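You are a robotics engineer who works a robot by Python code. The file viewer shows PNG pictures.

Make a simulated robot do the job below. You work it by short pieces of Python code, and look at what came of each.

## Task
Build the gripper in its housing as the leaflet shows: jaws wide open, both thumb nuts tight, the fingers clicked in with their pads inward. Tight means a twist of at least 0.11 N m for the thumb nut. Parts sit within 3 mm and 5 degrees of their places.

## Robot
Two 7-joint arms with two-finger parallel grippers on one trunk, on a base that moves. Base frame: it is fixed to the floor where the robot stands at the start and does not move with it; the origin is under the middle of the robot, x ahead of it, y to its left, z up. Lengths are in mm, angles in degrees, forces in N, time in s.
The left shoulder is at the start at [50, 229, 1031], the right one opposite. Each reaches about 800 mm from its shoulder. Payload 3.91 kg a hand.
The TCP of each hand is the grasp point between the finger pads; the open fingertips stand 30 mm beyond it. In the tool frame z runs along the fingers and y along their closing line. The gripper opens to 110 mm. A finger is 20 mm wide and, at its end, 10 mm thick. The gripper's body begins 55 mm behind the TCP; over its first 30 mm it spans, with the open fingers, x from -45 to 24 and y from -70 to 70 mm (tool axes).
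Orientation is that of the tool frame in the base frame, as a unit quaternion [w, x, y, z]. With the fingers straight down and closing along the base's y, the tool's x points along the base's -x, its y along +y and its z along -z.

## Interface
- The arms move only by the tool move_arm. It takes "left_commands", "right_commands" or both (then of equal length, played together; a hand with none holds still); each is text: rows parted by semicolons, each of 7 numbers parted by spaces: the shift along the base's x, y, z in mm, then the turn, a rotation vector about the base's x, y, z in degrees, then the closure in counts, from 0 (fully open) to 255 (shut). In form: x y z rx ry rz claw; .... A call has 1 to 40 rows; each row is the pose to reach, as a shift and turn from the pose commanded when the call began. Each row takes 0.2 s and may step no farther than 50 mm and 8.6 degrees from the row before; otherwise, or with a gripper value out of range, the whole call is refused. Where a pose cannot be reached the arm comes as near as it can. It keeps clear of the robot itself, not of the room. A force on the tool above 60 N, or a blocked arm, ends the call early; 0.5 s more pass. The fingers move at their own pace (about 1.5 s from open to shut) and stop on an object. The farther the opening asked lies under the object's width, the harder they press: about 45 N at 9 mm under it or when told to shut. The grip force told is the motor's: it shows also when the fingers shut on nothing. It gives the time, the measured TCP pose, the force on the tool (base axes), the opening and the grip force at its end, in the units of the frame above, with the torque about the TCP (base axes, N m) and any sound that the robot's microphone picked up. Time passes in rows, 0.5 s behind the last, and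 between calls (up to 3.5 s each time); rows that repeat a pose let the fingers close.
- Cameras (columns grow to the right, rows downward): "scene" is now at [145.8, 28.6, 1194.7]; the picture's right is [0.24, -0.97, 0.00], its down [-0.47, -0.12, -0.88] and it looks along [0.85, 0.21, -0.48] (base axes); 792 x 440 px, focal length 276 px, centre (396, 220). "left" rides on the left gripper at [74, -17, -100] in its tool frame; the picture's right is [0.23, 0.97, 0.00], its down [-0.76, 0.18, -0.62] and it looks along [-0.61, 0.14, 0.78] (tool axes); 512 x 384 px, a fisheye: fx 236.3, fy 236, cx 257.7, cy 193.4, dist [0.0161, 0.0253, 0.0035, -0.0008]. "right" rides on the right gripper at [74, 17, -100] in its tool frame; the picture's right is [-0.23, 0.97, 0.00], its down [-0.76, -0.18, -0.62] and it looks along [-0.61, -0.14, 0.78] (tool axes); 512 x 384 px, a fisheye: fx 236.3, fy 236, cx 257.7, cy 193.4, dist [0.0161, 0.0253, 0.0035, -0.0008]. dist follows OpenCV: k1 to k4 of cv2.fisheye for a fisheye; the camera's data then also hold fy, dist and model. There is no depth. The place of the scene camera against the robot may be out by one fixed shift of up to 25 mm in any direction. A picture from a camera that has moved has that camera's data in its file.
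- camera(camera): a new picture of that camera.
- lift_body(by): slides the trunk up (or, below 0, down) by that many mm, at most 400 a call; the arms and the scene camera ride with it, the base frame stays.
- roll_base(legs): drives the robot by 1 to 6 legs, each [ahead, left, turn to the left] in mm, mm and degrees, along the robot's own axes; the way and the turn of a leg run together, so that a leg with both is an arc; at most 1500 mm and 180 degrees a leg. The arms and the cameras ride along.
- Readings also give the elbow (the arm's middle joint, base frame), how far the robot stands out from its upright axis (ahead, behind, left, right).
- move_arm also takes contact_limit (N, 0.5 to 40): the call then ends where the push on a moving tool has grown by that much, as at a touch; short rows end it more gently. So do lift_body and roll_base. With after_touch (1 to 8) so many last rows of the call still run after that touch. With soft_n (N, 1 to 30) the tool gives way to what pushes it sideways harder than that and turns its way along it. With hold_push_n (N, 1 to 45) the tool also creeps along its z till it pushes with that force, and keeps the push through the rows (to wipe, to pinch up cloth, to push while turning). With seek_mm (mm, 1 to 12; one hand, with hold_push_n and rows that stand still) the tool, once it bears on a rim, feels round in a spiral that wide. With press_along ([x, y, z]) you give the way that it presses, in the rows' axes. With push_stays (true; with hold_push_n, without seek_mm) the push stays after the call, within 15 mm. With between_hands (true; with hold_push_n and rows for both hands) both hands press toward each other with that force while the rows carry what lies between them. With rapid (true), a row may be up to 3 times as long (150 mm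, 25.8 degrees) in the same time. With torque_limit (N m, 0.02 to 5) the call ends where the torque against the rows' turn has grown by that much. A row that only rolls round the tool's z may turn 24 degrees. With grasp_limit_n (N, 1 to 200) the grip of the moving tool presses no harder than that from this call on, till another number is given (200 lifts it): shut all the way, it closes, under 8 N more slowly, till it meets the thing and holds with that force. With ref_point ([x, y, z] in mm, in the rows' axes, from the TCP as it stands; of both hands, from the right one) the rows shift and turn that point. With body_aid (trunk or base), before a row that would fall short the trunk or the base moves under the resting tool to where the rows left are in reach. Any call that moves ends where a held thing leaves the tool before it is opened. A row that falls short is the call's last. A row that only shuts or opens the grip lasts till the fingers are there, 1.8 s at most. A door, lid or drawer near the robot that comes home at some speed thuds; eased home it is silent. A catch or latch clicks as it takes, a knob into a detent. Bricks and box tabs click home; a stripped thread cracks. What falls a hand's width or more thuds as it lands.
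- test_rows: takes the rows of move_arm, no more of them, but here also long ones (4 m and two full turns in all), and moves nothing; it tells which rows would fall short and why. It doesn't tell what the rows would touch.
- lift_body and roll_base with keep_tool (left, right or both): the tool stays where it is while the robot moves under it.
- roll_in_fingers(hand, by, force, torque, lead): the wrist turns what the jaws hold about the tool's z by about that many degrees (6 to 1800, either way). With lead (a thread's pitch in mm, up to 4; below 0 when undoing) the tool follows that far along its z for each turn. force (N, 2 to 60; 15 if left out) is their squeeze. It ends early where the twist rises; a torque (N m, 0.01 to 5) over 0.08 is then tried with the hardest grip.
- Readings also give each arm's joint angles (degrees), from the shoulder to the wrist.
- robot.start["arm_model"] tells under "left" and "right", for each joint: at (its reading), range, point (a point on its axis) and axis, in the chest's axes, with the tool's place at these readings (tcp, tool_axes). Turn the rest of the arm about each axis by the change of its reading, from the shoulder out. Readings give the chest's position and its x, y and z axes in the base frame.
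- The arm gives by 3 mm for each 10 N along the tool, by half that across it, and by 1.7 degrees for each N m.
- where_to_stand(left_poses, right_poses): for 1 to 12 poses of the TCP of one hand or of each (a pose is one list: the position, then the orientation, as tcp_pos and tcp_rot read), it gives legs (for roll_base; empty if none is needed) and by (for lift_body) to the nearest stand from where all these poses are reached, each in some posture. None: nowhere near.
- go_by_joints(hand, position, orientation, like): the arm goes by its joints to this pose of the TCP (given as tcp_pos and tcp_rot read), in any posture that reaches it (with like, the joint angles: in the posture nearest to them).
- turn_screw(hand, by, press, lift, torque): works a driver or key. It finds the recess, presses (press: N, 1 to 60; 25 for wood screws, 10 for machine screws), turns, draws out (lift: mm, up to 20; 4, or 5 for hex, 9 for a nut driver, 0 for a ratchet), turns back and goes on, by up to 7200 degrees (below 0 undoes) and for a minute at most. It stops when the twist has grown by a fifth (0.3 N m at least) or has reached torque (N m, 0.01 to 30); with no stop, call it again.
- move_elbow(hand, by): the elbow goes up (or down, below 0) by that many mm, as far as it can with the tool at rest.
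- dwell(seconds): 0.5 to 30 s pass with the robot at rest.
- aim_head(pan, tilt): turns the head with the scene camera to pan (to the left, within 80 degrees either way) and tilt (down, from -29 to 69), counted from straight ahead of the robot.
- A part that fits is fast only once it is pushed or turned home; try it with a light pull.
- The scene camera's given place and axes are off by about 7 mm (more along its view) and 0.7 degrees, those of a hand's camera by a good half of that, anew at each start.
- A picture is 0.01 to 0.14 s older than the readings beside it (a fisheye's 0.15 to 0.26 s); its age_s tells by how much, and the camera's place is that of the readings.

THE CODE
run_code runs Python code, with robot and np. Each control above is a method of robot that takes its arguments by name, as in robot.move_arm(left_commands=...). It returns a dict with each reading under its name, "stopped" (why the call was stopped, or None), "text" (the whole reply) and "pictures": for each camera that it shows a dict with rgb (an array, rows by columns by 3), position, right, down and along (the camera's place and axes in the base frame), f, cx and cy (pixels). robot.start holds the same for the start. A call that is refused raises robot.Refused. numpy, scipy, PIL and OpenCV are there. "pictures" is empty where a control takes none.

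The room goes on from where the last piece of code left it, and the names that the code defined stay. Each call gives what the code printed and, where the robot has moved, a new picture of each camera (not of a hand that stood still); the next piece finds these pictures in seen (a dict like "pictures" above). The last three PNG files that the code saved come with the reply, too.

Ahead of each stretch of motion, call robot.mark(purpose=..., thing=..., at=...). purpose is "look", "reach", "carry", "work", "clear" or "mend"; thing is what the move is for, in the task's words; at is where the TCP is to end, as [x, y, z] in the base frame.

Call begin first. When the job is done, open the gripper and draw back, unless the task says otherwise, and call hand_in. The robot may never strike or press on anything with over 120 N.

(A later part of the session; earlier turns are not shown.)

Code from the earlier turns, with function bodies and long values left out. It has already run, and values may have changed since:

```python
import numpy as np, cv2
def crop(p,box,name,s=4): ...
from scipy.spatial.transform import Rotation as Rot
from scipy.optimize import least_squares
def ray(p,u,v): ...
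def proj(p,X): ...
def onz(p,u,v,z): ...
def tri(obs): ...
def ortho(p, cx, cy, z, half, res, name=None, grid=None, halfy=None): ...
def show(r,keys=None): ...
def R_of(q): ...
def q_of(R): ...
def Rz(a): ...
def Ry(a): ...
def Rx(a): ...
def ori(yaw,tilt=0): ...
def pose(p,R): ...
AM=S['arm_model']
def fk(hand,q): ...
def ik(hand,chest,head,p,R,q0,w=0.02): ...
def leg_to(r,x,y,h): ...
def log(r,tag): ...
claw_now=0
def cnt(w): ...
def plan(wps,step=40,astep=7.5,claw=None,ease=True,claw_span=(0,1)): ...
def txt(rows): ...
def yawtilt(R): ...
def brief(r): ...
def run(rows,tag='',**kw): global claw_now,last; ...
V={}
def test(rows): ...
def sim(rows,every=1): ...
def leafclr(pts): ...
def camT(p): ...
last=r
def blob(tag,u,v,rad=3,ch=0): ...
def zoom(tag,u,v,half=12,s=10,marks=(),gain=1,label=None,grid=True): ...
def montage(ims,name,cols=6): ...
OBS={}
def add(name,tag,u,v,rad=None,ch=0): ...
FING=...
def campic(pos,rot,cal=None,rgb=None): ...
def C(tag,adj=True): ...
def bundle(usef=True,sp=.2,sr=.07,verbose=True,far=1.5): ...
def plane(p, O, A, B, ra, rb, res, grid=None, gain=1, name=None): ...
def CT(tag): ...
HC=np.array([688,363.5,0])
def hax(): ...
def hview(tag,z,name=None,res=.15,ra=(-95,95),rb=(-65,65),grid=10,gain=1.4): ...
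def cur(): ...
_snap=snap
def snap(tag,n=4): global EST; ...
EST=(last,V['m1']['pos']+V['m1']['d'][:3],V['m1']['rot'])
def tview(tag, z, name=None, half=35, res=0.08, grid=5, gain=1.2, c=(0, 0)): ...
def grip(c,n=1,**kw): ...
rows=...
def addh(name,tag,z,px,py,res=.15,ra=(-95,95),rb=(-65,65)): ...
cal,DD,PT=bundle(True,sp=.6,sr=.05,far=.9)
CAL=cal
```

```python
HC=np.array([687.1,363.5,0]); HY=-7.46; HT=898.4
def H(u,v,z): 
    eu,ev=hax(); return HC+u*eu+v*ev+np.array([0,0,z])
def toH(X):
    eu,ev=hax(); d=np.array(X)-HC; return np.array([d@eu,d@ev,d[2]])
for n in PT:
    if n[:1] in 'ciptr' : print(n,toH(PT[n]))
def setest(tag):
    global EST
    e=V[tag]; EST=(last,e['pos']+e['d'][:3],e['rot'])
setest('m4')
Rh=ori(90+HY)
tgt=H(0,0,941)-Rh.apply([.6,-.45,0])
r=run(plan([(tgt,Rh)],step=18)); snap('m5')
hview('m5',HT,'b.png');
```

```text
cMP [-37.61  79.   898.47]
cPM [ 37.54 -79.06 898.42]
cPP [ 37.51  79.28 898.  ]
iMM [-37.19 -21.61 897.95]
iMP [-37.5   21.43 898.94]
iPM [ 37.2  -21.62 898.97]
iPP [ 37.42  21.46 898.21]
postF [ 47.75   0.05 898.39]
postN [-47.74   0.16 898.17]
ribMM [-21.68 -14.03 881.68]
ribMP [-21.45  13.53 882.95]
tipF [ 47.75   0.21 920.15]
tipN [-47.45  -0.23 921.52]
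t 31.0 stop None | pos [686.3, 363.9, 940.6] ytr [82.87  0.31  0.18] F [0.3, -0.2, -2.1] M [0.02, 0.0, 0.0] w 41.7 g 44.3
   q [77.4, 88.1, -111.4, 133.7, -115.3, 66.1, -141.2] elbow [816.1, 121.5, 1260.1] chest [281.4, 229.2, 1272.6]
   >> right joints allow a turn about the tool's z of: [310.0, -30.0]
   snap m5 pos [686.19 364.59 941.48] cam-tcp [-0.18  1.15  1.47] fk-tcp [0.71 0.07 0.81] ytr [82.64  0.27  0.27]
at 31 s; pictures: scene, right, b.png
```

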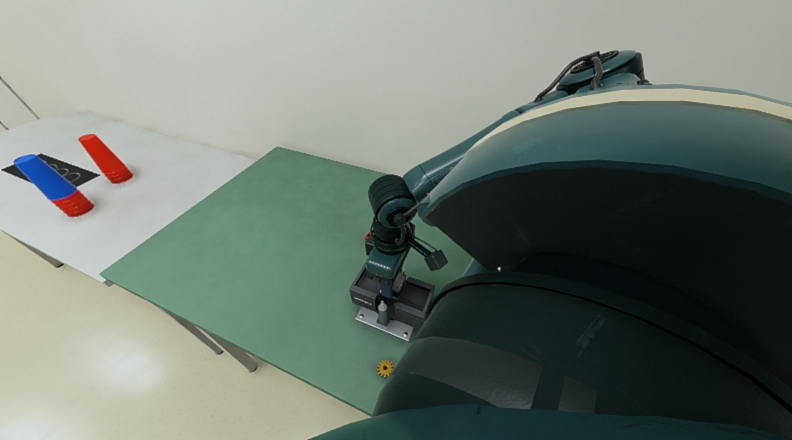

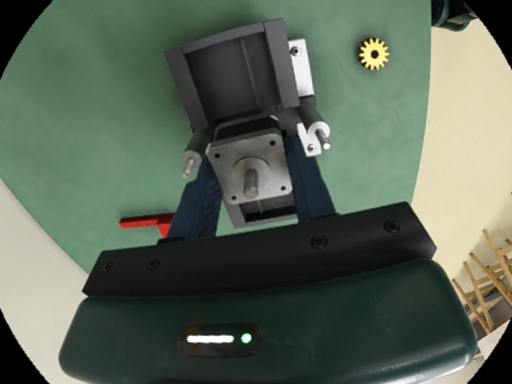

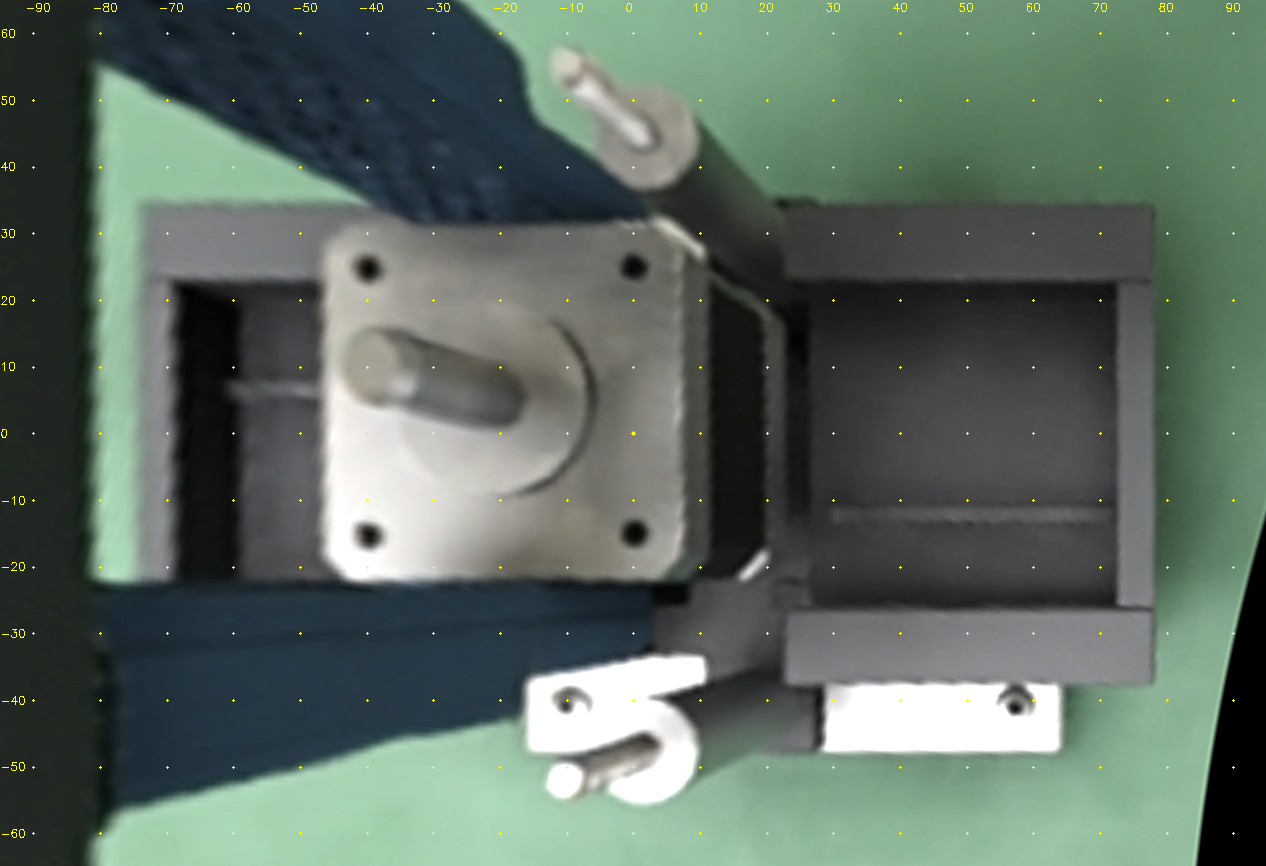

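```python
def snap(tag,n=4,wait=True):
    global EST,last
    if wait:
        last=robot.dwell(seconds=0.5); print('   rest: F',last.get('right_mean force'),'M',last['right_moment'],'w',last['right_gripper_width'],'tcp',last['right_tcp_pos'],[l for l in last['text'].split('\n') if 'sound' in l.lower() or 'heard' in l.lower()])
    EST=None; e=_snap(tag,n); EST=(last,e['pos'],e['rot']); return e
snap('m6')
hview('m6',HT,'b.png');
```

```text
rest: F [0.09, -0.07, -2.6] M [0.04, -0.03, 0.01] w 41.7 tcp [686.1, 363.8, 941.1] []
   snap m6 pos [685.97 364.54 941.97] cam-tcp [-0.21  1.24  1.46] fk-tcp [0.9  0.27 0.7 ] ytr [82.64  0.26  0.28]
at 32 s; pictures: scene, b.png
```

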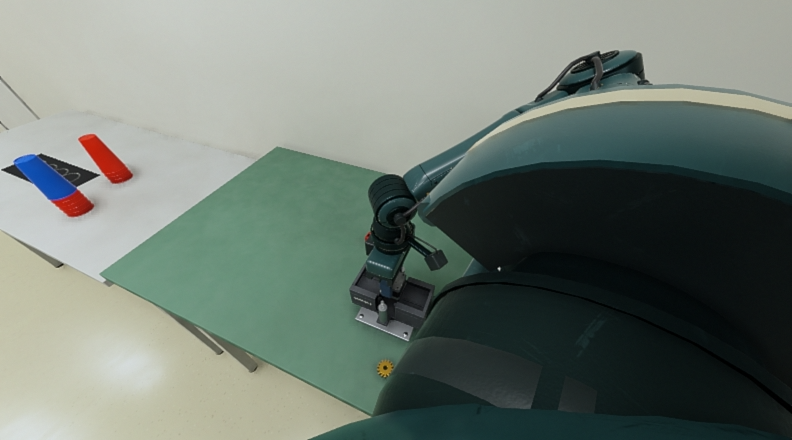

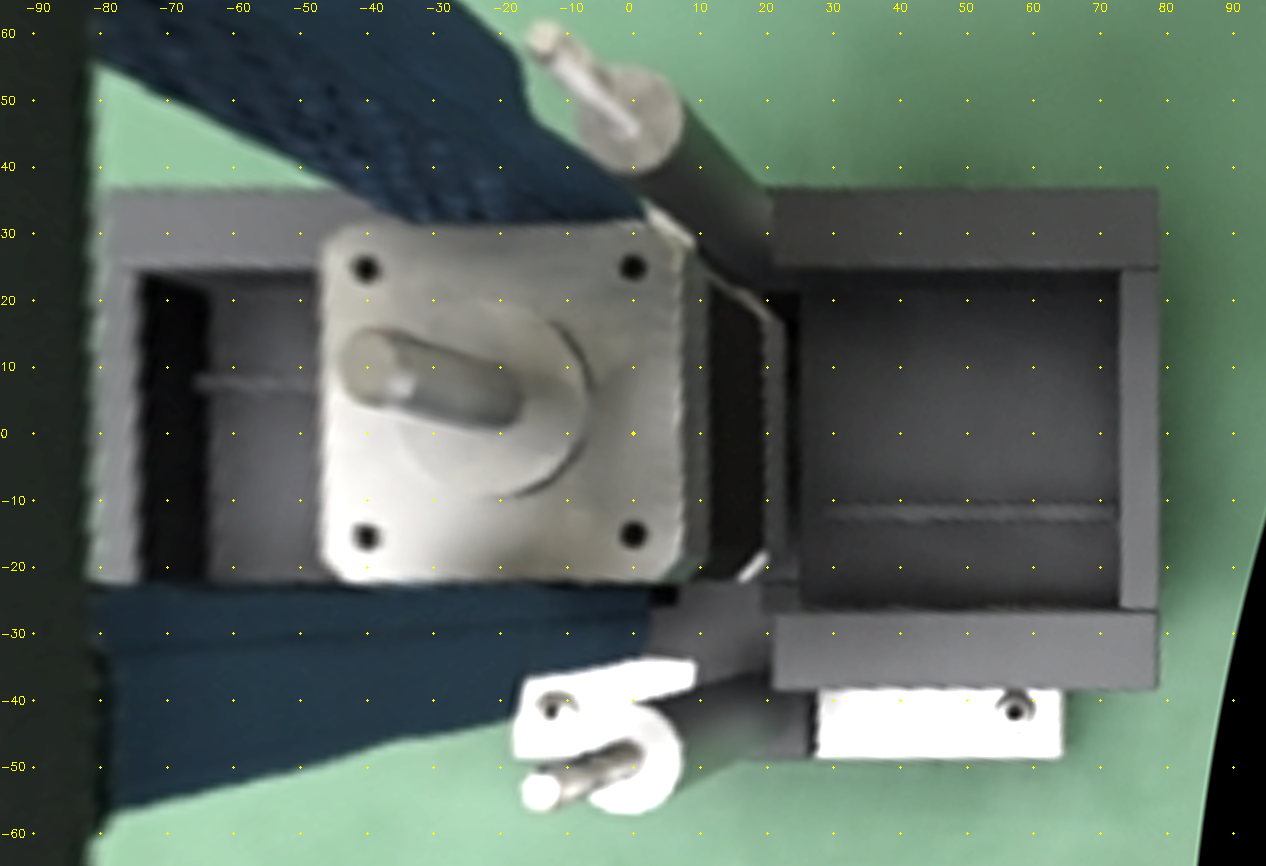

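```python
for n,(px,py) in dict(cPM=(1159,187),cMM=(1159,688),iPM=(772,188),iMM=(774,688),cPP=(103,187),postF=(629,120),postN=(629,758),tipF=(546,40),tipN=(540,791),scrMP=(551,708),scrMM=(1014,709)).items(): addh(n,'m6',HT,px,py)
add('gear','m6',*proj(C('m6'),PT['gear']),5)
def line(d,n,rot=(0,0,0),claw=None):
    c=claw_now if claw is None else claw
    return np.array([np.r_[np.array(d,float)*(i+1)/n,np.array(rot,float)*(i+1)/n,c] for i in range(n)])
eu,ev=hax()
rows=line([0,0,-56],16); rows[:,:3]+=0.2*eu
rows[:,3:6]=(Rh*cur()[1].inv()).as_rotvec(degrees=True)
r=run(rows,contact_limit=6); snap('m7')
```

```text
t 33.0 stop stopped in row 5 (right hand): the force on the tool changed by as much as was asked; the commanded pose now lies on the row's line, as far along as the tool got | pos [685.7, 363.6, 932.0] ytr [82.62  0.11 -0.4 ] F [0.0, 0.3, -1.8] M [-0.01, 0.03, 0.01] w 41.7 g 44.8
   q [76.0, 86.8, -111.9, 132.8, -117.1, 65.4, -139.9] elbow [815.3, 129.5, 1257.3] chest [281.2, 229.2, 1272.6]
   >> right joints allow a turn about the tool's z of: [310.0, -30.0] | stopped in row 5 (right hand): the force on the tool changed by as much as was asked; the commanded pose now lies on the row's line, as far along as the tool got
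   rest: F [-0.03, 0.24, -2.29] M [0.01, 0.05, 0.03] w 41.7 tcp [685.8, 363.5, 932.0] []
   snap m7 pos [686.99 363.53 931.9 ] cam-tcp [ 1.98  0.06 -0.17] fk-tcp [ 1.43 -0.02  0.18] ytr [82.78 -0.07 -0.42]
at 34 s; pictures: scene, right
```

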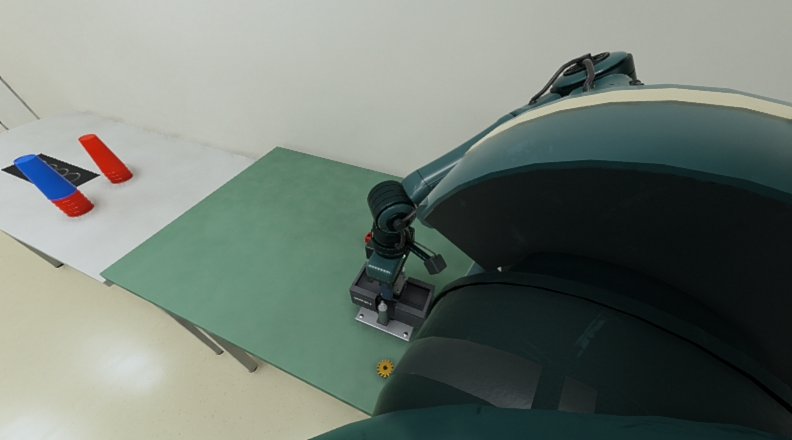

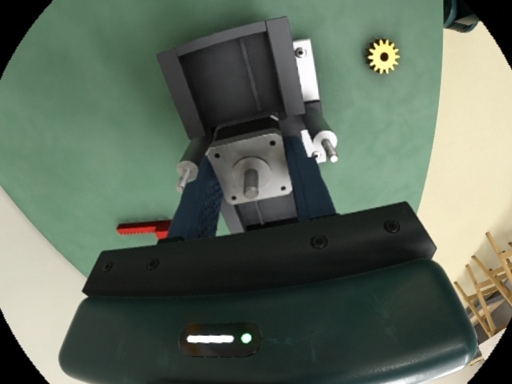

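```python
hview('m7',HT,'b.png'); hview('m7',882,'a.png',res=.08,ra=(-45,45),rb=(-40,40),grid=5,gain=2.2); tview('m7',12,'c.png');
```

```text
at 34 s; pictures: b.png, a.png, c.png
```

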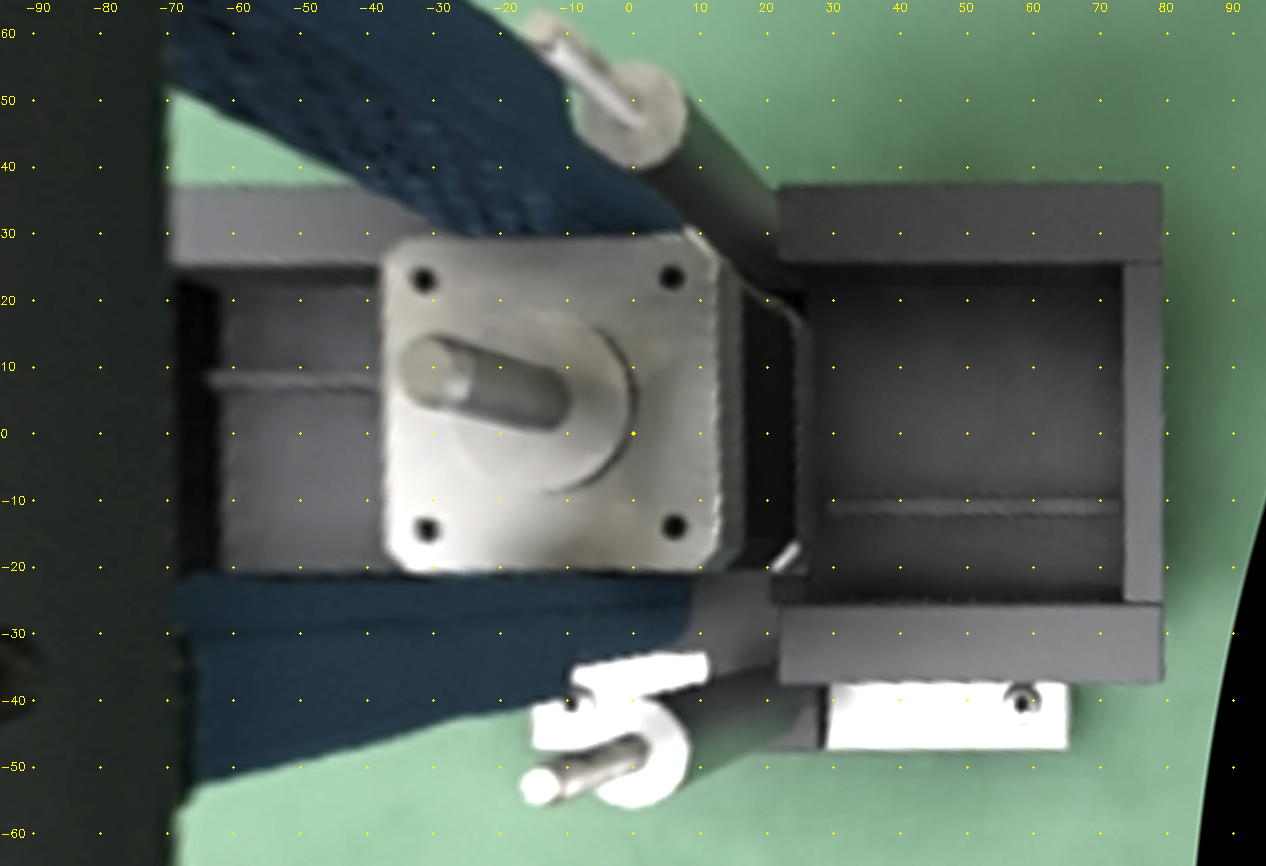

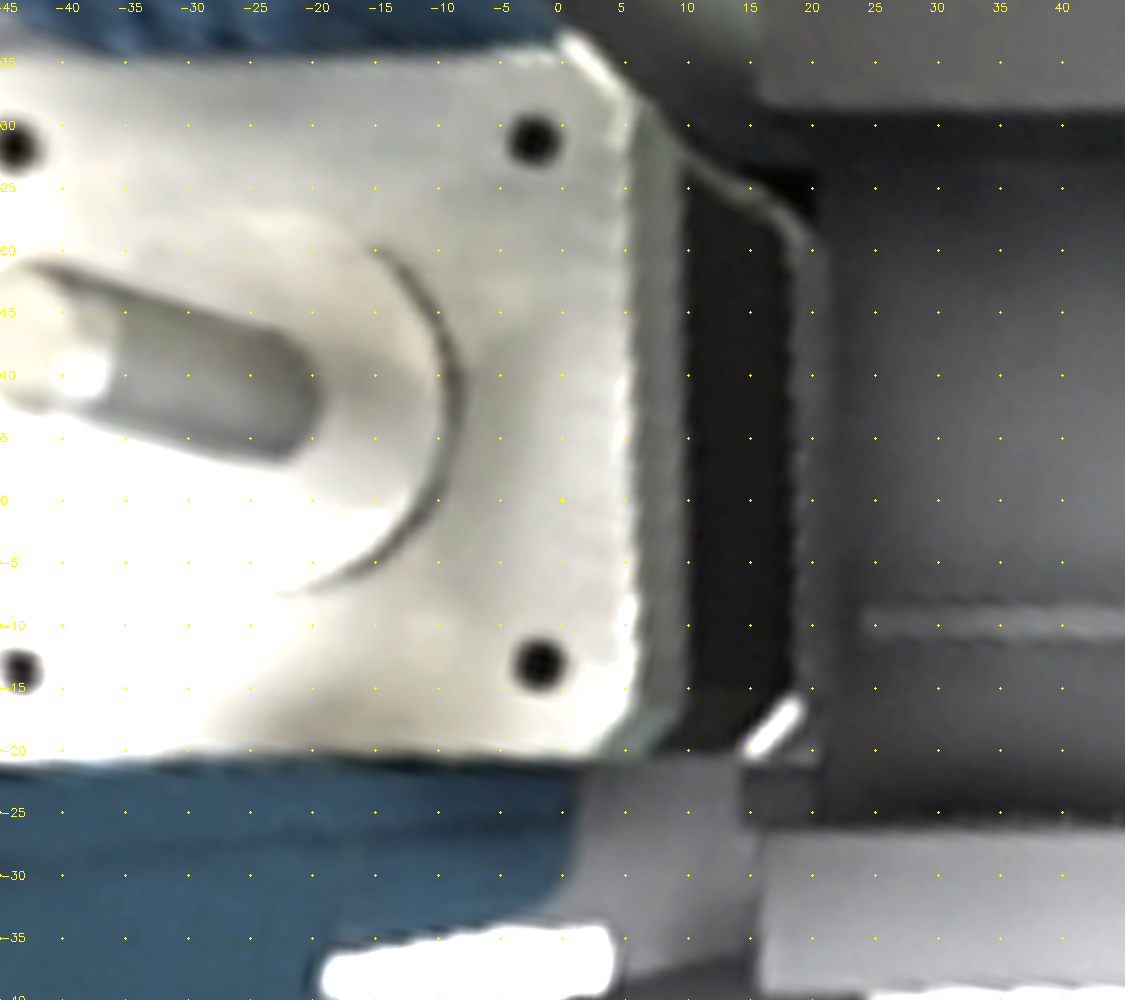

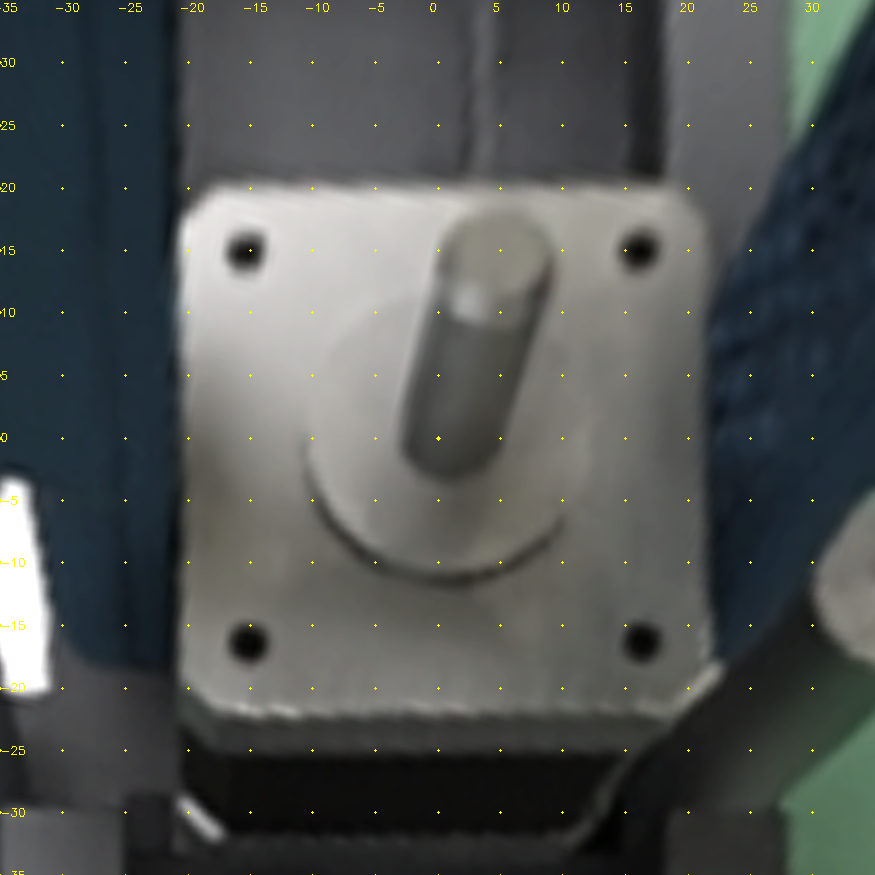

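```python
rows=np.vstack([line([0,0,0.5],1),line([0,0,0],1),line([0,0,-44],14)]); rows[:,:3]+=0.7*ev
rows[:,3:6]=[0,0,-.3]
r=run(rows,contact_limit=8); snap('m8')
hview('m8',HT,'b.png');
```

```text
t 34.9 stop stopped in row 4 (right hand): the force on the tool changed by as much as was asked; the commanded pose now lies on the row's line, as far along as the tool got | pos [685.2, 363.4, 931.9] ytr [82.13 -0.05 -0.41] F [-0.1, -0.2, -2.7] M [0.03, 0.03, 0.01] w 41.7 g 44.4
   q [75.7, 86.7, -111.6, 132.9, -117.2, 65.4, -139.3] elbow [815.3, 129.5, 1257.3] chest [281.2, 229.1, 1272.5]
   >> right joints allow a turn about the tool's z of: [310.0, -30.0] | stopped in row 4 (right hand): the force on the tool changed by as much as was asked; the commanded pose now lies on the row's line, as far along as the tool got
   rest: F [0.05, 0.0, -2.28] M [0.02, -0.02, 0.0] w 41.7 tcp [685.2, 363.5, 931.9] []
   snap m8 pos [686.2  363.6  931.99] cam-tcp [1.67 0.17 0.15] fk-tcp [ 0.96 -0.11  0.04] ytr [82.22  0.03 -0.4 ]
at 35 s; pictures: scene, b.png
```

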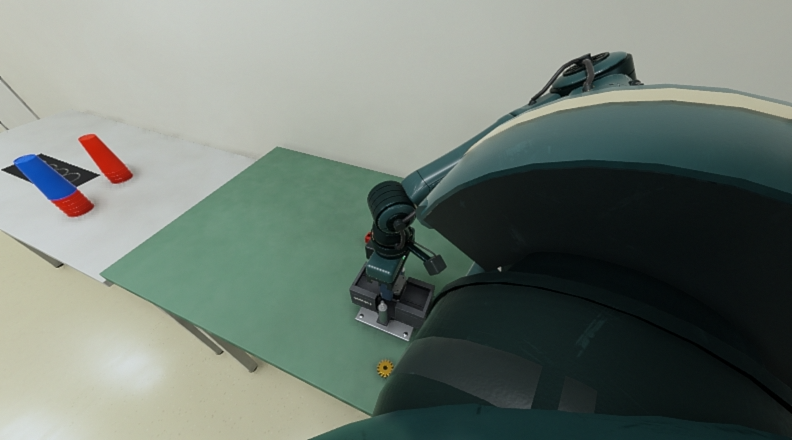

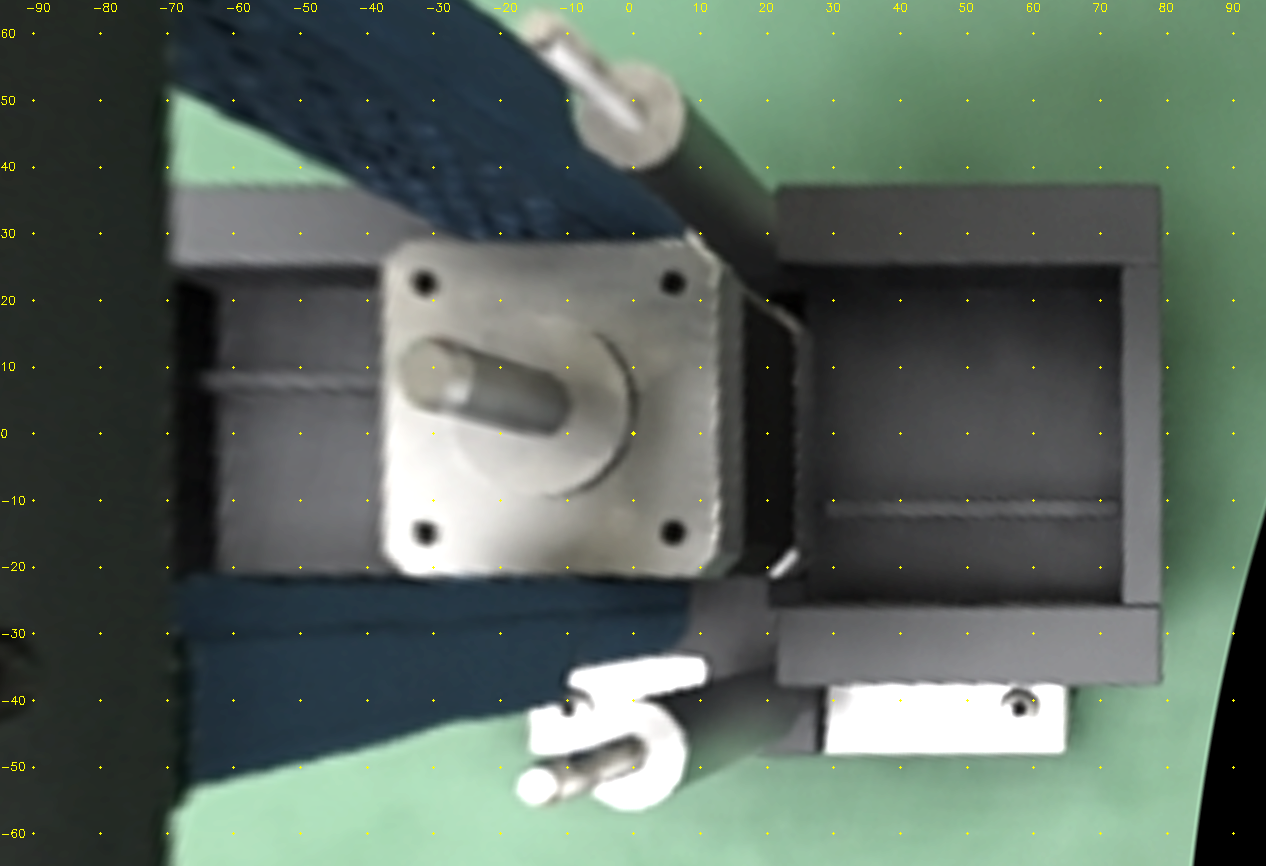

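```python
robot.mark(purpose='work',thing='motor',at=[687,363.8,894])
rows=line([0,0,0],5); rows[:,:3]+=0.8*ev+0.2*eu
try:
    r=run(rows,hold_push_n=12,seek_mm=3)
except robot.Refused as e:
    print(e); r=run(line([0,0,0],5),hold_push_n=12,seek_mm=3)
snap('m9')
hview('m9',HT,'b.png');
```

```text
t 41.7 stop stopped in row 5 (right hand): it sank and bears again, or is held from two sides; the commanded pose is now the measured one | pos [687.5, 366.9, 894.9] ytr [82.3   0.49  0.03] F [-0.8, 0.6, -0.4] M [-0.01, 0.04, 0.0] w 41.7 g 45.0
   q [70.7, 82.7, -113.1, 127.8, -121.2, 59.4, -137.4] elbow [820.9, 147.1, 1247.9] chest [281.1, 229.1, 1272.4]
   >> right_mean force: [0.55, -0.7, 2.9] | right joints allow a turn about the tool's z of: [310.0, -30.0] | the right tool went since the first touch: [1.6, 1.9, -36.4] | stopped in row 5 (right hand): it sank and bears again, or is held from two sides; the commanded pose is now the measured one
   rest: F [-0.95, -0.06, -0.53] M [0.02, 0.04, 0.01] w 41.7 tcp [687.5, 366.9, 894.9] []
   snap m9 pos [687.9  366.22 895.22] cam-tcp [ 0.66 -1.13  0.54] fk-tcp [ 0.74 -0.49  0.76] ytr [82.25  0.29  0.14]
at 42 s; pictures: scene, right, b.png
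```

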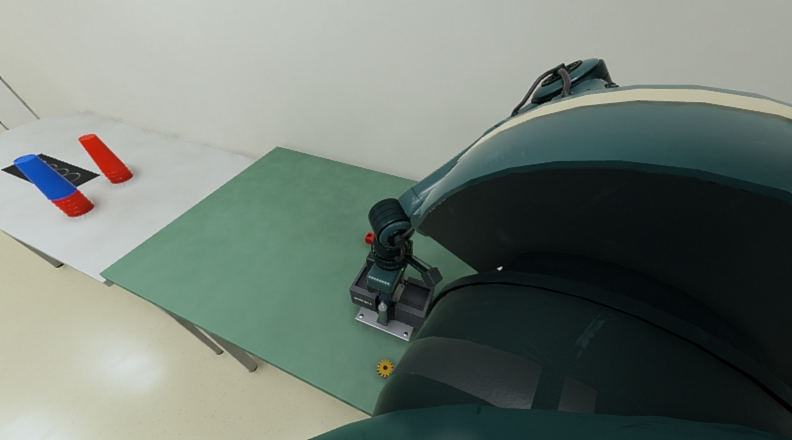

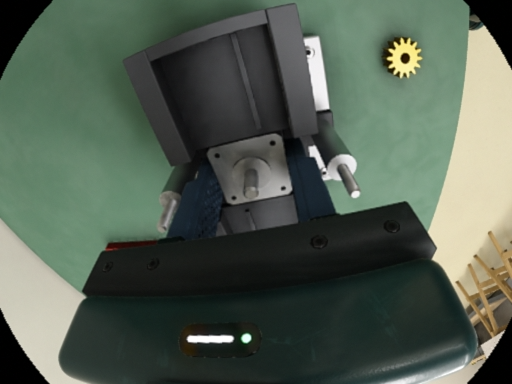

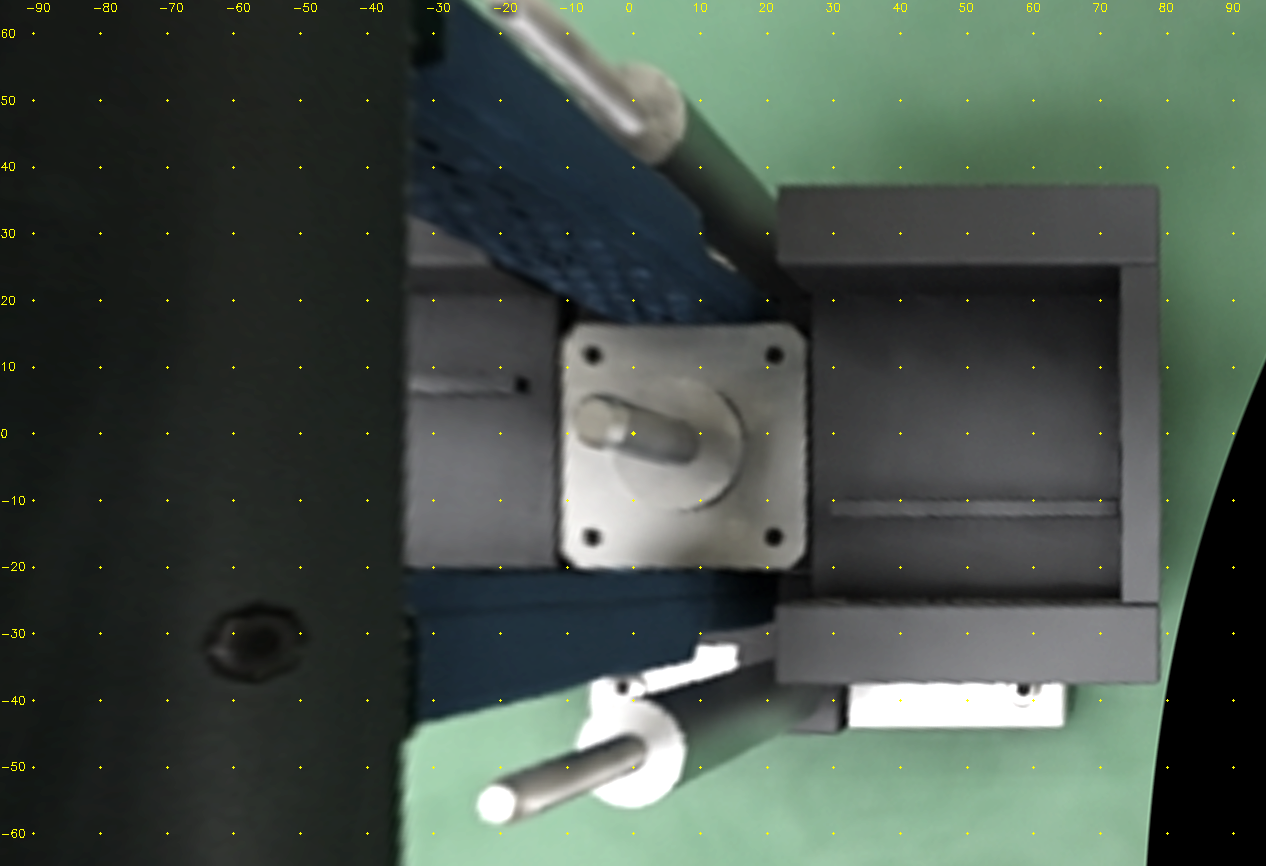

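```python
for n,(px,py) in dict(cPM=(1160,186),cMM=(1160,682),iPM=(777,186),iMM=(776,682),postF=(632,115),postN=(631,753),tipN=(497,804),scrMP=(622,687),scrMM=(1023,689)).items(): addh(n,'m9',HT,px,py)
for n,(px,py) in dict(cPM=(1161,185),cMM=(1161,684),iPM=(776,186),iMM=(776,684),postF=(630,116),postN=(631,755),tipF=(541,31),tipN=(536,787),scrMM=(1019,706)).items(): addh(n,'m8',HT,px,py)
add('gear','m9',*proj(C('m9'),PT['gear']),6); add('gear','m8',*proj(C('m8'),PT['gear']),6)
for n,uv in dict(mo1=(217,155),mo2=(272,143),mo3=(283,188),mo4=(234,198)).items(): add(n,'m3',*uv,4.5)
STALE={'h0','m0','m1','m2','m4'}
import inspect
def bundle(sp=.6,sr=.06,verbose=True,apply=True):
    global CAL,PT
    names=sorted({n for n,t in OBS if sum(1 for m,_ in OBS if m==n)>1}); tags=sorted({t for n,t in OBS if n in names})
    X0=np.array([tri([(C(t),*OBS[(m,t)]) for m,t in OBS if m==n])[0] for n in names])
    byt={t:[(names.index(n),OBS[(n,tt)]) for n,tt in OBS if tt==t and n in names] for t in tags}
    def f(x,det=False):
        cal=x[:6]; fp=x[6:9]; D=x[9:9+6*len(tags)].reshape(-1,6); X=x[9+6*len(tags):].reshape(-1,3); res=[];out={}
        for i,t in enumerate(tags):
            e=V[t]; p=campic(e['pos']+D[i,:3],Rot.from_rotvec(D[i,3:],degrees=True)*e['rot'],cal)
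            rr=proj(p,X[[a for a,b in byt[t]]])-np.array([b for a,b in byt[t]]); res.append(rr.ravel()/.25); out[t]=rr
            res.append(D[i,:3]/(2.5 if t in STALE else sp)); res.append(D[i,3:]/(.3 if t in STALE else sr))
        p=campic(np.zeros(3),Rot.identity(),cal); F=np.array(FING)
        rr=proj(p,np.c_[F[:,1]*(10+fp[0]),F[:,2]*(F[:,0]/2+fp[1]),np.full(len(F),30+fp[2])])-F[:,3:]; out['fing']=rr
        res.append(rr.ravel()/.4); res.append(fp/np.array([1,1,1])); res.append(cal[:3]/3); res.append(cal[3:]/.4)
        return out if det else np.concatenate(res)
    s=least_squares(f,np.r_[CAL,np.zeros(3),np.concatenate([V[t].get('d',np.zeros(6)) for t in tags]),X0.ravel()],loss='soft_l1',f_scale=2,max_nfev=15)
    x=s.x; cov=np.linalg.inv(s.jac.T@s.jac); sd=np.sqrt(np.diag(cov))
    print('cost',round(s.cost,1),'cal',x[:6],'sd',sd[:6],'fp',x[6:9])
    D=x[9:9+6*len(tags)].reshape(-1,6); X=x[9+6*len(tags):].reshape(-1,3)
    if verbose:
        o=f(x,True)
        for i,t in enumerate(tags): print(t,'rms %.2f'%np.sqrt((o[t]**2).mean()),D[i],'true-tcp',V[t]['pos']+D[i,:3]-V[t]['tpos'],'true-cam',V[t]['pos']+D[i,:3]-V[t]['cpos'])
        for n,p,s_ in zip(names,X,sd[9+6*len(tags):].reshape(-1,3)): print(n,p,toH(p))
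    if apply:
        CAL=x[:6]; PT=dict(zip(names,X))
        for t,d in zip(tags,D): V[t]['d']=d
bundle()
def wview(tag,c,z,half=25,res=.08,grid=5,gain=1.1,name=None,yaw=0,rb=None):
    return plane(C(tag),[c[0],c[1],z],Rz(yaw).apply([0,-1,0]),Rz(yaw).apply([1,0,0]),(-half,half),rb or (-half,half),res,grid,gain,name)
montage([wview(t,PT['gear'],PT['gear'][2]) for t in ['m6','m9']],'a.png',2)
montage([wview(t,PT['sA'],z,35,.12,5,1.2,None,-13,(-25,90)) for t,z in [('m0',PT['sA'][2]),('m0',828)]],'b.png',2)
```

```text
cost 32.6 cal [-1.    3.56 -1.82 -0.25  0.36  0.52] sd [0.5  0.26 1.18 0.07 0.07 0.07] fp [-0.36  0.93  0.19]
far0 rms 0.07 [ 0.2  -0.07  0.04 -0.   -0.01 -0.02] true-tcp [ 0.56 -0.64  0.28] true-cam [-0.04  0.32 -0.13]
far1 rms 0.08 [-0.27  0.15  0.02  0.01  0.02  0.01] true-tcp [-0.11  0.05  0.06] true-cam [-0.37  0.22 -0.01]
far2 rms 0.10 [-0.04 -0.05  0.   -0.02  0.    0.01] true-tcp [-0.17  0.07 -0.83] true-cam [ 0.05 -0.13  0.56]
h0 rms 0.15 [-0.15  1.85  3.06  0.    0.19 -0.  ] true-tcp [1.52 2.24 3.45] true-cam [-1.26  1.58  2.81]
h1 rms 0.10 [-0.34 -0.07  0.29  0.    0.01  0.02] true-tcp [-0.74 -0.33 -0.21] true-cam [-0.06  0.11  0.62]
m0 rms 0.05 [-0.05 -0.32  0.09  0.01 -0.16 -0.16] true-tcp [ 0.95 -0.66  0.47] true-cam [-0.72 -0.1  -0.17]
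m1 rms 0.06 [-1.57  0.14 -0.22  0.03  0.03  0.33] true-tcp [-1.58 -0.62  0.63] true-cam [-1.57  0.65 -0.79]
m2 rms 0.04 [-0.17 -0.68  1.61 -0.08  0.   -0.28] true-tcp [ 0.21 -0.73  1.93] true-cam [-0.42 -0.65  1.39]
m3 rms 0.06 [-0.15 -0.17 -0.35 -0.    0.    0.  ] true-tcp [ 0.24 -0.22 -0.  ] true-cam [-0.42 -0.14 -0.57]
m4 rms 0.12 [ 0.88  0.5   0.79 -0.06  0.11 -0.1 ] true-tcp [2.01 0.26 0.25] true-cam [0.13 0.66 1.15]
m6 rms 0.14 [ 0.57 -0.17 -0.36 -0.01  0.    0.01] true-tcp [0.44 0.58 0.51] true-cam [ 0.65 -0.66 -0.94]
m8 rms 0.10 [ 0.16  0.13 -0.04  0.01  0.04 -0.02] true-tcp [1.17 0.23 0.05] true-cam [-0.51  0.06 -0.11]
m9 rms 0.20 [-0.04  0.16  0.11  0.01 -0.07  0.01] true-tcp [ 0.35 -0.51  0.43] true-cam [-0.31  0.61 -0.1 ]
cMM [639.29 289.55 897.79] [-37.81 -79.53 897.79]
cMP [659.64 447.81 897.9 ] [-38.18  80.03 897.9 ]
cPM [714.05 279.74 898.18] [ 37.6  -79.55 898.18]
cPP [734.91 438.06 897.79] [ 37.72  80.14 897.79]
gear [557.13 342.01 829.18] [-126.08  -38.19  829.18]
iMM [646.92 346.98 898.75] [-37.7  -21.6  898.75]
iMP [652.19 390.08 898.72] [-38.07  21.82 898.72]
iPM [721.22 337.25 898.82] [ 37.24 -21.6  898.82]
iPP [727.06 380.24 898.2 ] [ 37.45  21.79 898.2 ]
mo1 [1013.73  318.04  855.21] [329.76  -2.66 855.21]
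mo2 [1011.34  348.95  854.88] [323.38  27.67 854.88]
mo3 [1041.86  351.44  855.63] [353.32  34.1  855.63]
mo4 [1044.24  320.64  855.64] [359.69   3.87 855.64]
nut1 [900.14 101.49 833.58] [ 245.25 -232.13  833.58]
postF [734.32 357.37 899.1 ] [ 47.62   0.05 899.1 ]
postN [639.21 370.05 898.74] [-48.33   0.27 898.74]
ribMM [663.33 352.55 881.65] [-22.15 -13.95 881.65]
ribMP [667.19 380.03 882.98] [-21.88  13.8  882.98]
sA [855.94 475.44 841.33] [152.88 132.92 841.33]
sB [1029.1   115.1   841.09] [ 371.36 -201.89  841.09]
scrMM [630.71 319.36 833.13] [-50.19 -51.09 833.13]
scrMP [643.84 420.43 830.95] [-50.28  50.84 830.95]
tipF [734.81 357.75 919.67] [ 48.06   0.49 919.67]
tipN [639.41 369.89 921.28] [-48.12   0.15 921.28]
at 42 s; pictures: a.png, b.png
```

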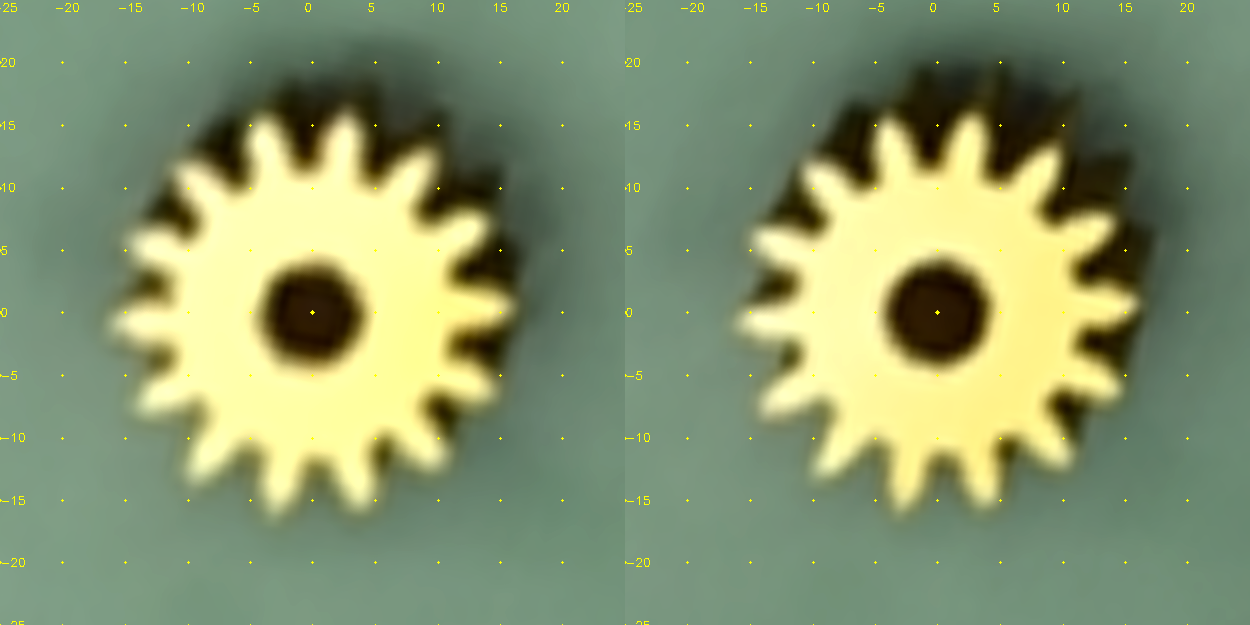

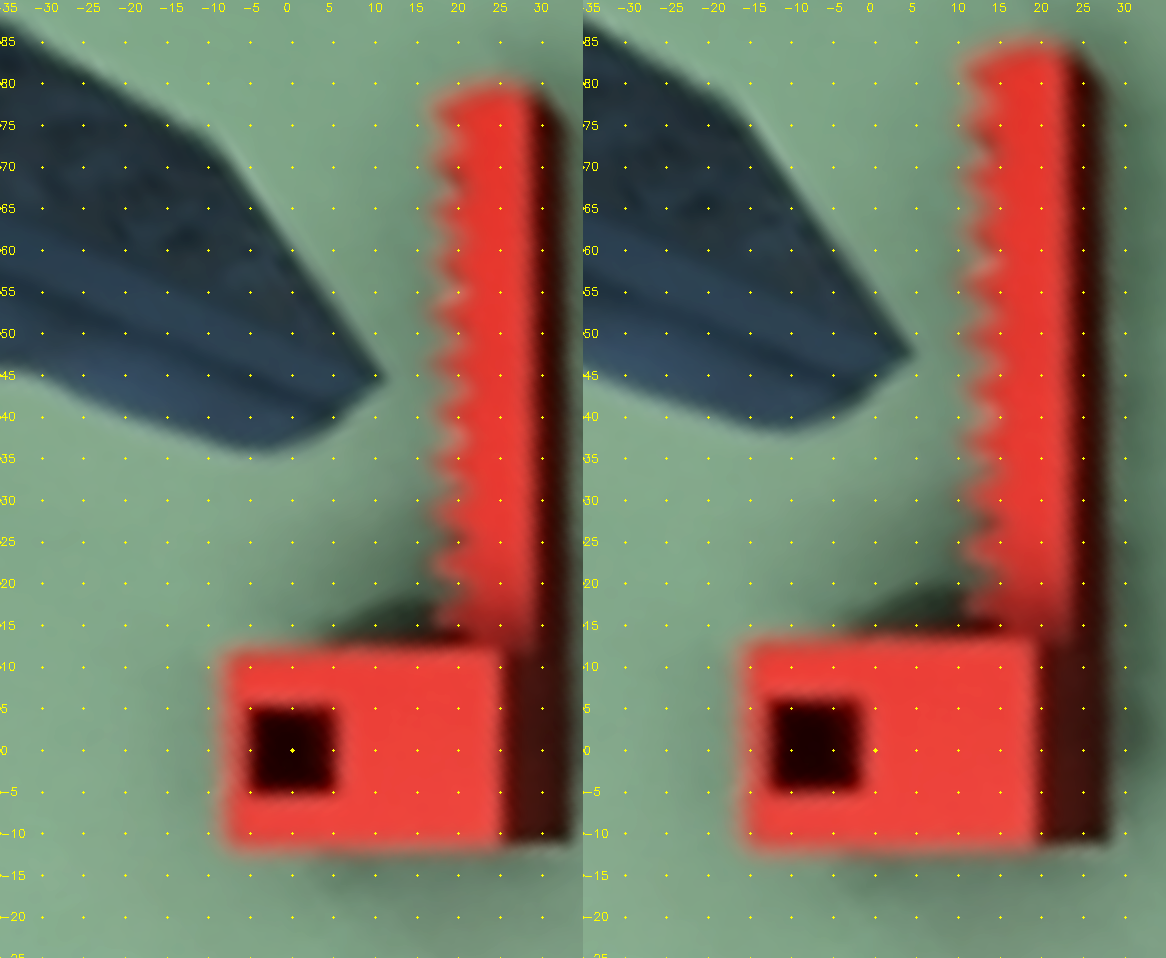

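```python
HC=np.array([686.9,363.75,0]); HT=898.5; TZ=817.3
robot.mark(purpose='clear',thing='motor',at=[687,366,965])
r=grip(cnt(46.3))
G=PT['gear']
rows=plan([([687.5,366,945],ori(82.5)),([660,372,972],ori(78)),([590,385,965],ori(70)),([G[0],G[1]+3,895],ori(66.6))],step=35,claw=cnt(46))
test(rows); sim(rows)
```

```text
t 42.8 stop None | pos [687.6, 366.9, 894.9] ytr [82.3   0.49  0.03] F [-0.5, 0.1, -0.6] M [-0.03, 0.02, -0.03] w 46.4 g 0.0
   q [70.7, 82.7, -113.1, 127.8, -121.3, 59.4, -137.4] elbow [820.9, 147.1, 1247.9] chest [281.2, 229.1, 1272.6]
   >> right_mean force: [0.25, 0.09, -0.06] | right joints allow a turn about the tool's z of: [310.0, -30.0]
every row is in reach
0 [688. 366. 913.] [  72.   85. -112.  130. -119.   62. -139.] err 0.0 elb [ 817.  138. 1251.] clr 107
1 [687. 366. 946.] [  76.   88. -109.  134. -114.   67. -141.] err 0.0 elb [ 814.  123. 1259.] clr 123
2 [666. 371. 970.] [  78.   87. -106.  138. -112.   72. -133.] err 0.0 elb [ 816.  130. 1260.] clr 137
3 [634. 378. 971.] [  77.   81. -106.  141. -114.   74. -121.] err 0.0 elb [ 821.  161. 1252.] clr 141
4 [602. 384. 967.] [  76.   74. -106.  143. -117.   76. -108.] err 0.0 elb [ 823.  198. 1241.] clr 143
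5 [575. 380. 952.] [  72.   68. -107.  143. -122.   76.  -98.] err 0.0 elb [ 820.  226. 1225.] clr 137
6 [562. 365. 925.] [  66.   65. -110.  143. -130.   75.  -92.] err 0.0 elb [ 816.  232. 1208.] clr 119
7 [558. 351. 905.] [  63.   65. -113.  142. -136.   73.  -89.] err 0.0 elb [ 813.  231. 1197.] clr 104
8 [557. 345. 895.] [  61.   65. -114.  141. -139.   72.  -88.] err 0.0 elb [ 813.  229. 1193.] clr 97
at 43 s; pictures: scene, right
```

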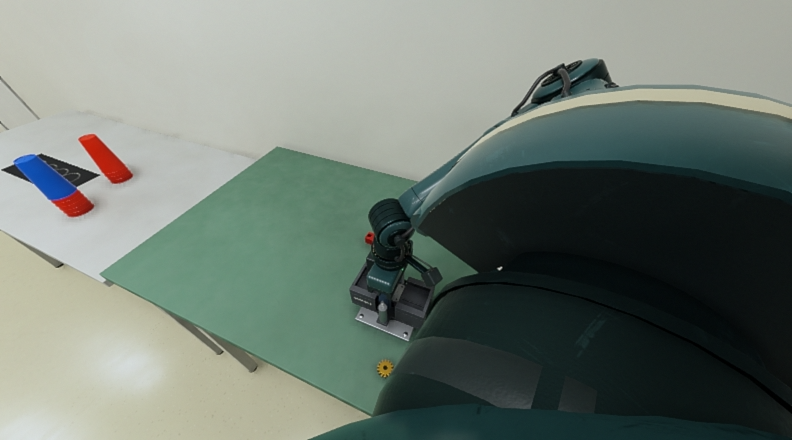

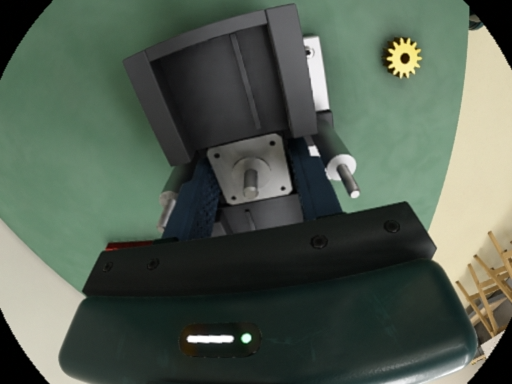

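```python
def chest_now(): return np.array(last['chest position']),np.degrees(np.arctan2(last['chest axes'][0][1],last['chest axes'][0][0]))
def ik_elb(chest,head,p,R,q0,ez,hand='right'):
    Cm=Rz(head).as_matrix(); pl=Cm.T@(np.array(p,float)-np.array(chest)); Rl=Cm.T@R.as_matrix(); rg=np.array(AM[hand]['range'])
    q0=np.clip(np.array(q0,float),rg[:,0]+.5,rg[:,1]-.5)
    def f(q):
        t,Rt,pts=fk(hand,q); return np.r_[t-pl,Rot.from_matrix(Rt@Rl.T).as_rotvec()*300,.1*(pts[3][2]+chest[2]-ez),.002*(q-q0)]
    s=least_squares(f,q0,bounds=(rg[:,0],rg[:,1])); return s.x,np.linalg.norm(s.fun[:6]),fk(hand,s.x)[2]@Cm.T+np.array(chest)
def sim(rows,every=1,up=0,stand=None):
    p0,R0=cur(); q=np.array(last['right_joint angles']); ch,h=chest_now()
    if up:
        q,e,pts=ik('right',ch,h,p0,R0,q); q,e,pts=ik_elb(ch,h,p0,R0,q,pts[3][2]+up)
    if stand is not None:
        for a in np.linspace(0,1,6)[1:]: q,e,pts=ik('right',ch*(1-a)+a*np.array(stand[0]),h*(1-a)+a*stand[1],p0,R0,q)
        ch,h=np.array(stand[0]),stand[1]
    for i,rw in enumerate(rows):
        q,e,pts=ik('right',ch,h,p0+rw[:3],Rot.from_rotvec(rw[3:6],degrees=True)*R0,q)
        if i%every==0 or i==len(rows)-1: print(i,(p0+rw[:3]).round(),q.round(),'err %.1f'%e,'elb',pts[3].round(),'clr %.0f'%leafclr(pts[[1,3,5]]))
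    return q
rows=plan([([687.5,366,945],ori(82.5)),([660,372,972],ori(78)),([590,385,965],ori(70)),([G[0],G[1]+3,895],ori(66.6)),([G[0],G[1],849],ori(66.6))],step=35,claw=cnt(46))
for up in [0,50,90]: print(up); sim(rows,3,up)
```

```text
0
0 [688. 366. 914.] [  73.   85. -112.  130. -119.   62. -139.] err 0.0 elb [ 817.  138. 1251.] clr 108
3 [629. 379. 971.] [  77.   80. -106.  141. -115.   74. -119.] err 0.0 elb [ 822.  166. 1251.] clr 141
6 [561. 354. 920.] [  65.   66. -112.  143. -133.   74.  -91.] err 0.0 elb [ 816.  227. 1205.] clr 112
9 [557. 342. 849.] [  56.   61. -116.  134. -145.   67.  -87.] err 0.0 elb [ 805.  236. 1172.] clr 80
50
0 [688. 366. 914.] [ 104.   82. -146.  130. -118.   58. -136.] err 0.0 elb [ 821.  153. 1271.] clr 118
3 [629. 379. 971.] [ 107.   76. -138.  141. -114.   67. -116.] err 0.0 elb [ 824.  186. 1284.] clr 160
6 [561. 354. 920.] [  87.   59. -136.  143. -133.   65.  -82.] err 0.0 elb [ 814.  275. 1250.] clr 150
9 [557. 342. 849.] [  74.   54. -137.  134. -145.   59.  -75.] err 0.0 elb [ 803.  293. 1206.] clr 121
90
0 [688. 366. 914.] [ 104.   82. -146.  130. -118.   58. -136.] err 0.0 elb [ 821.  153. 1271.] clr 118
3 [629. 379. 971.] [ 107.   76. -139.  141. -114.   67. -116.] err 0.0 elb [ 824.  186. 1284.] clr 160
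6 [561. 354. 920.] [  87.   59. -136.  143. -133.   65.  -82.] err 0.0 elb [ 814.  275. 1250.] clr 150
9 [557. 342. 849.] [  74.   54. -137.  134. -145.   59.  -75.] err 0.0 elb [ 803.  293. 1206.] clr 121
at 43 s; pictures: none, as the robot has not moved
```

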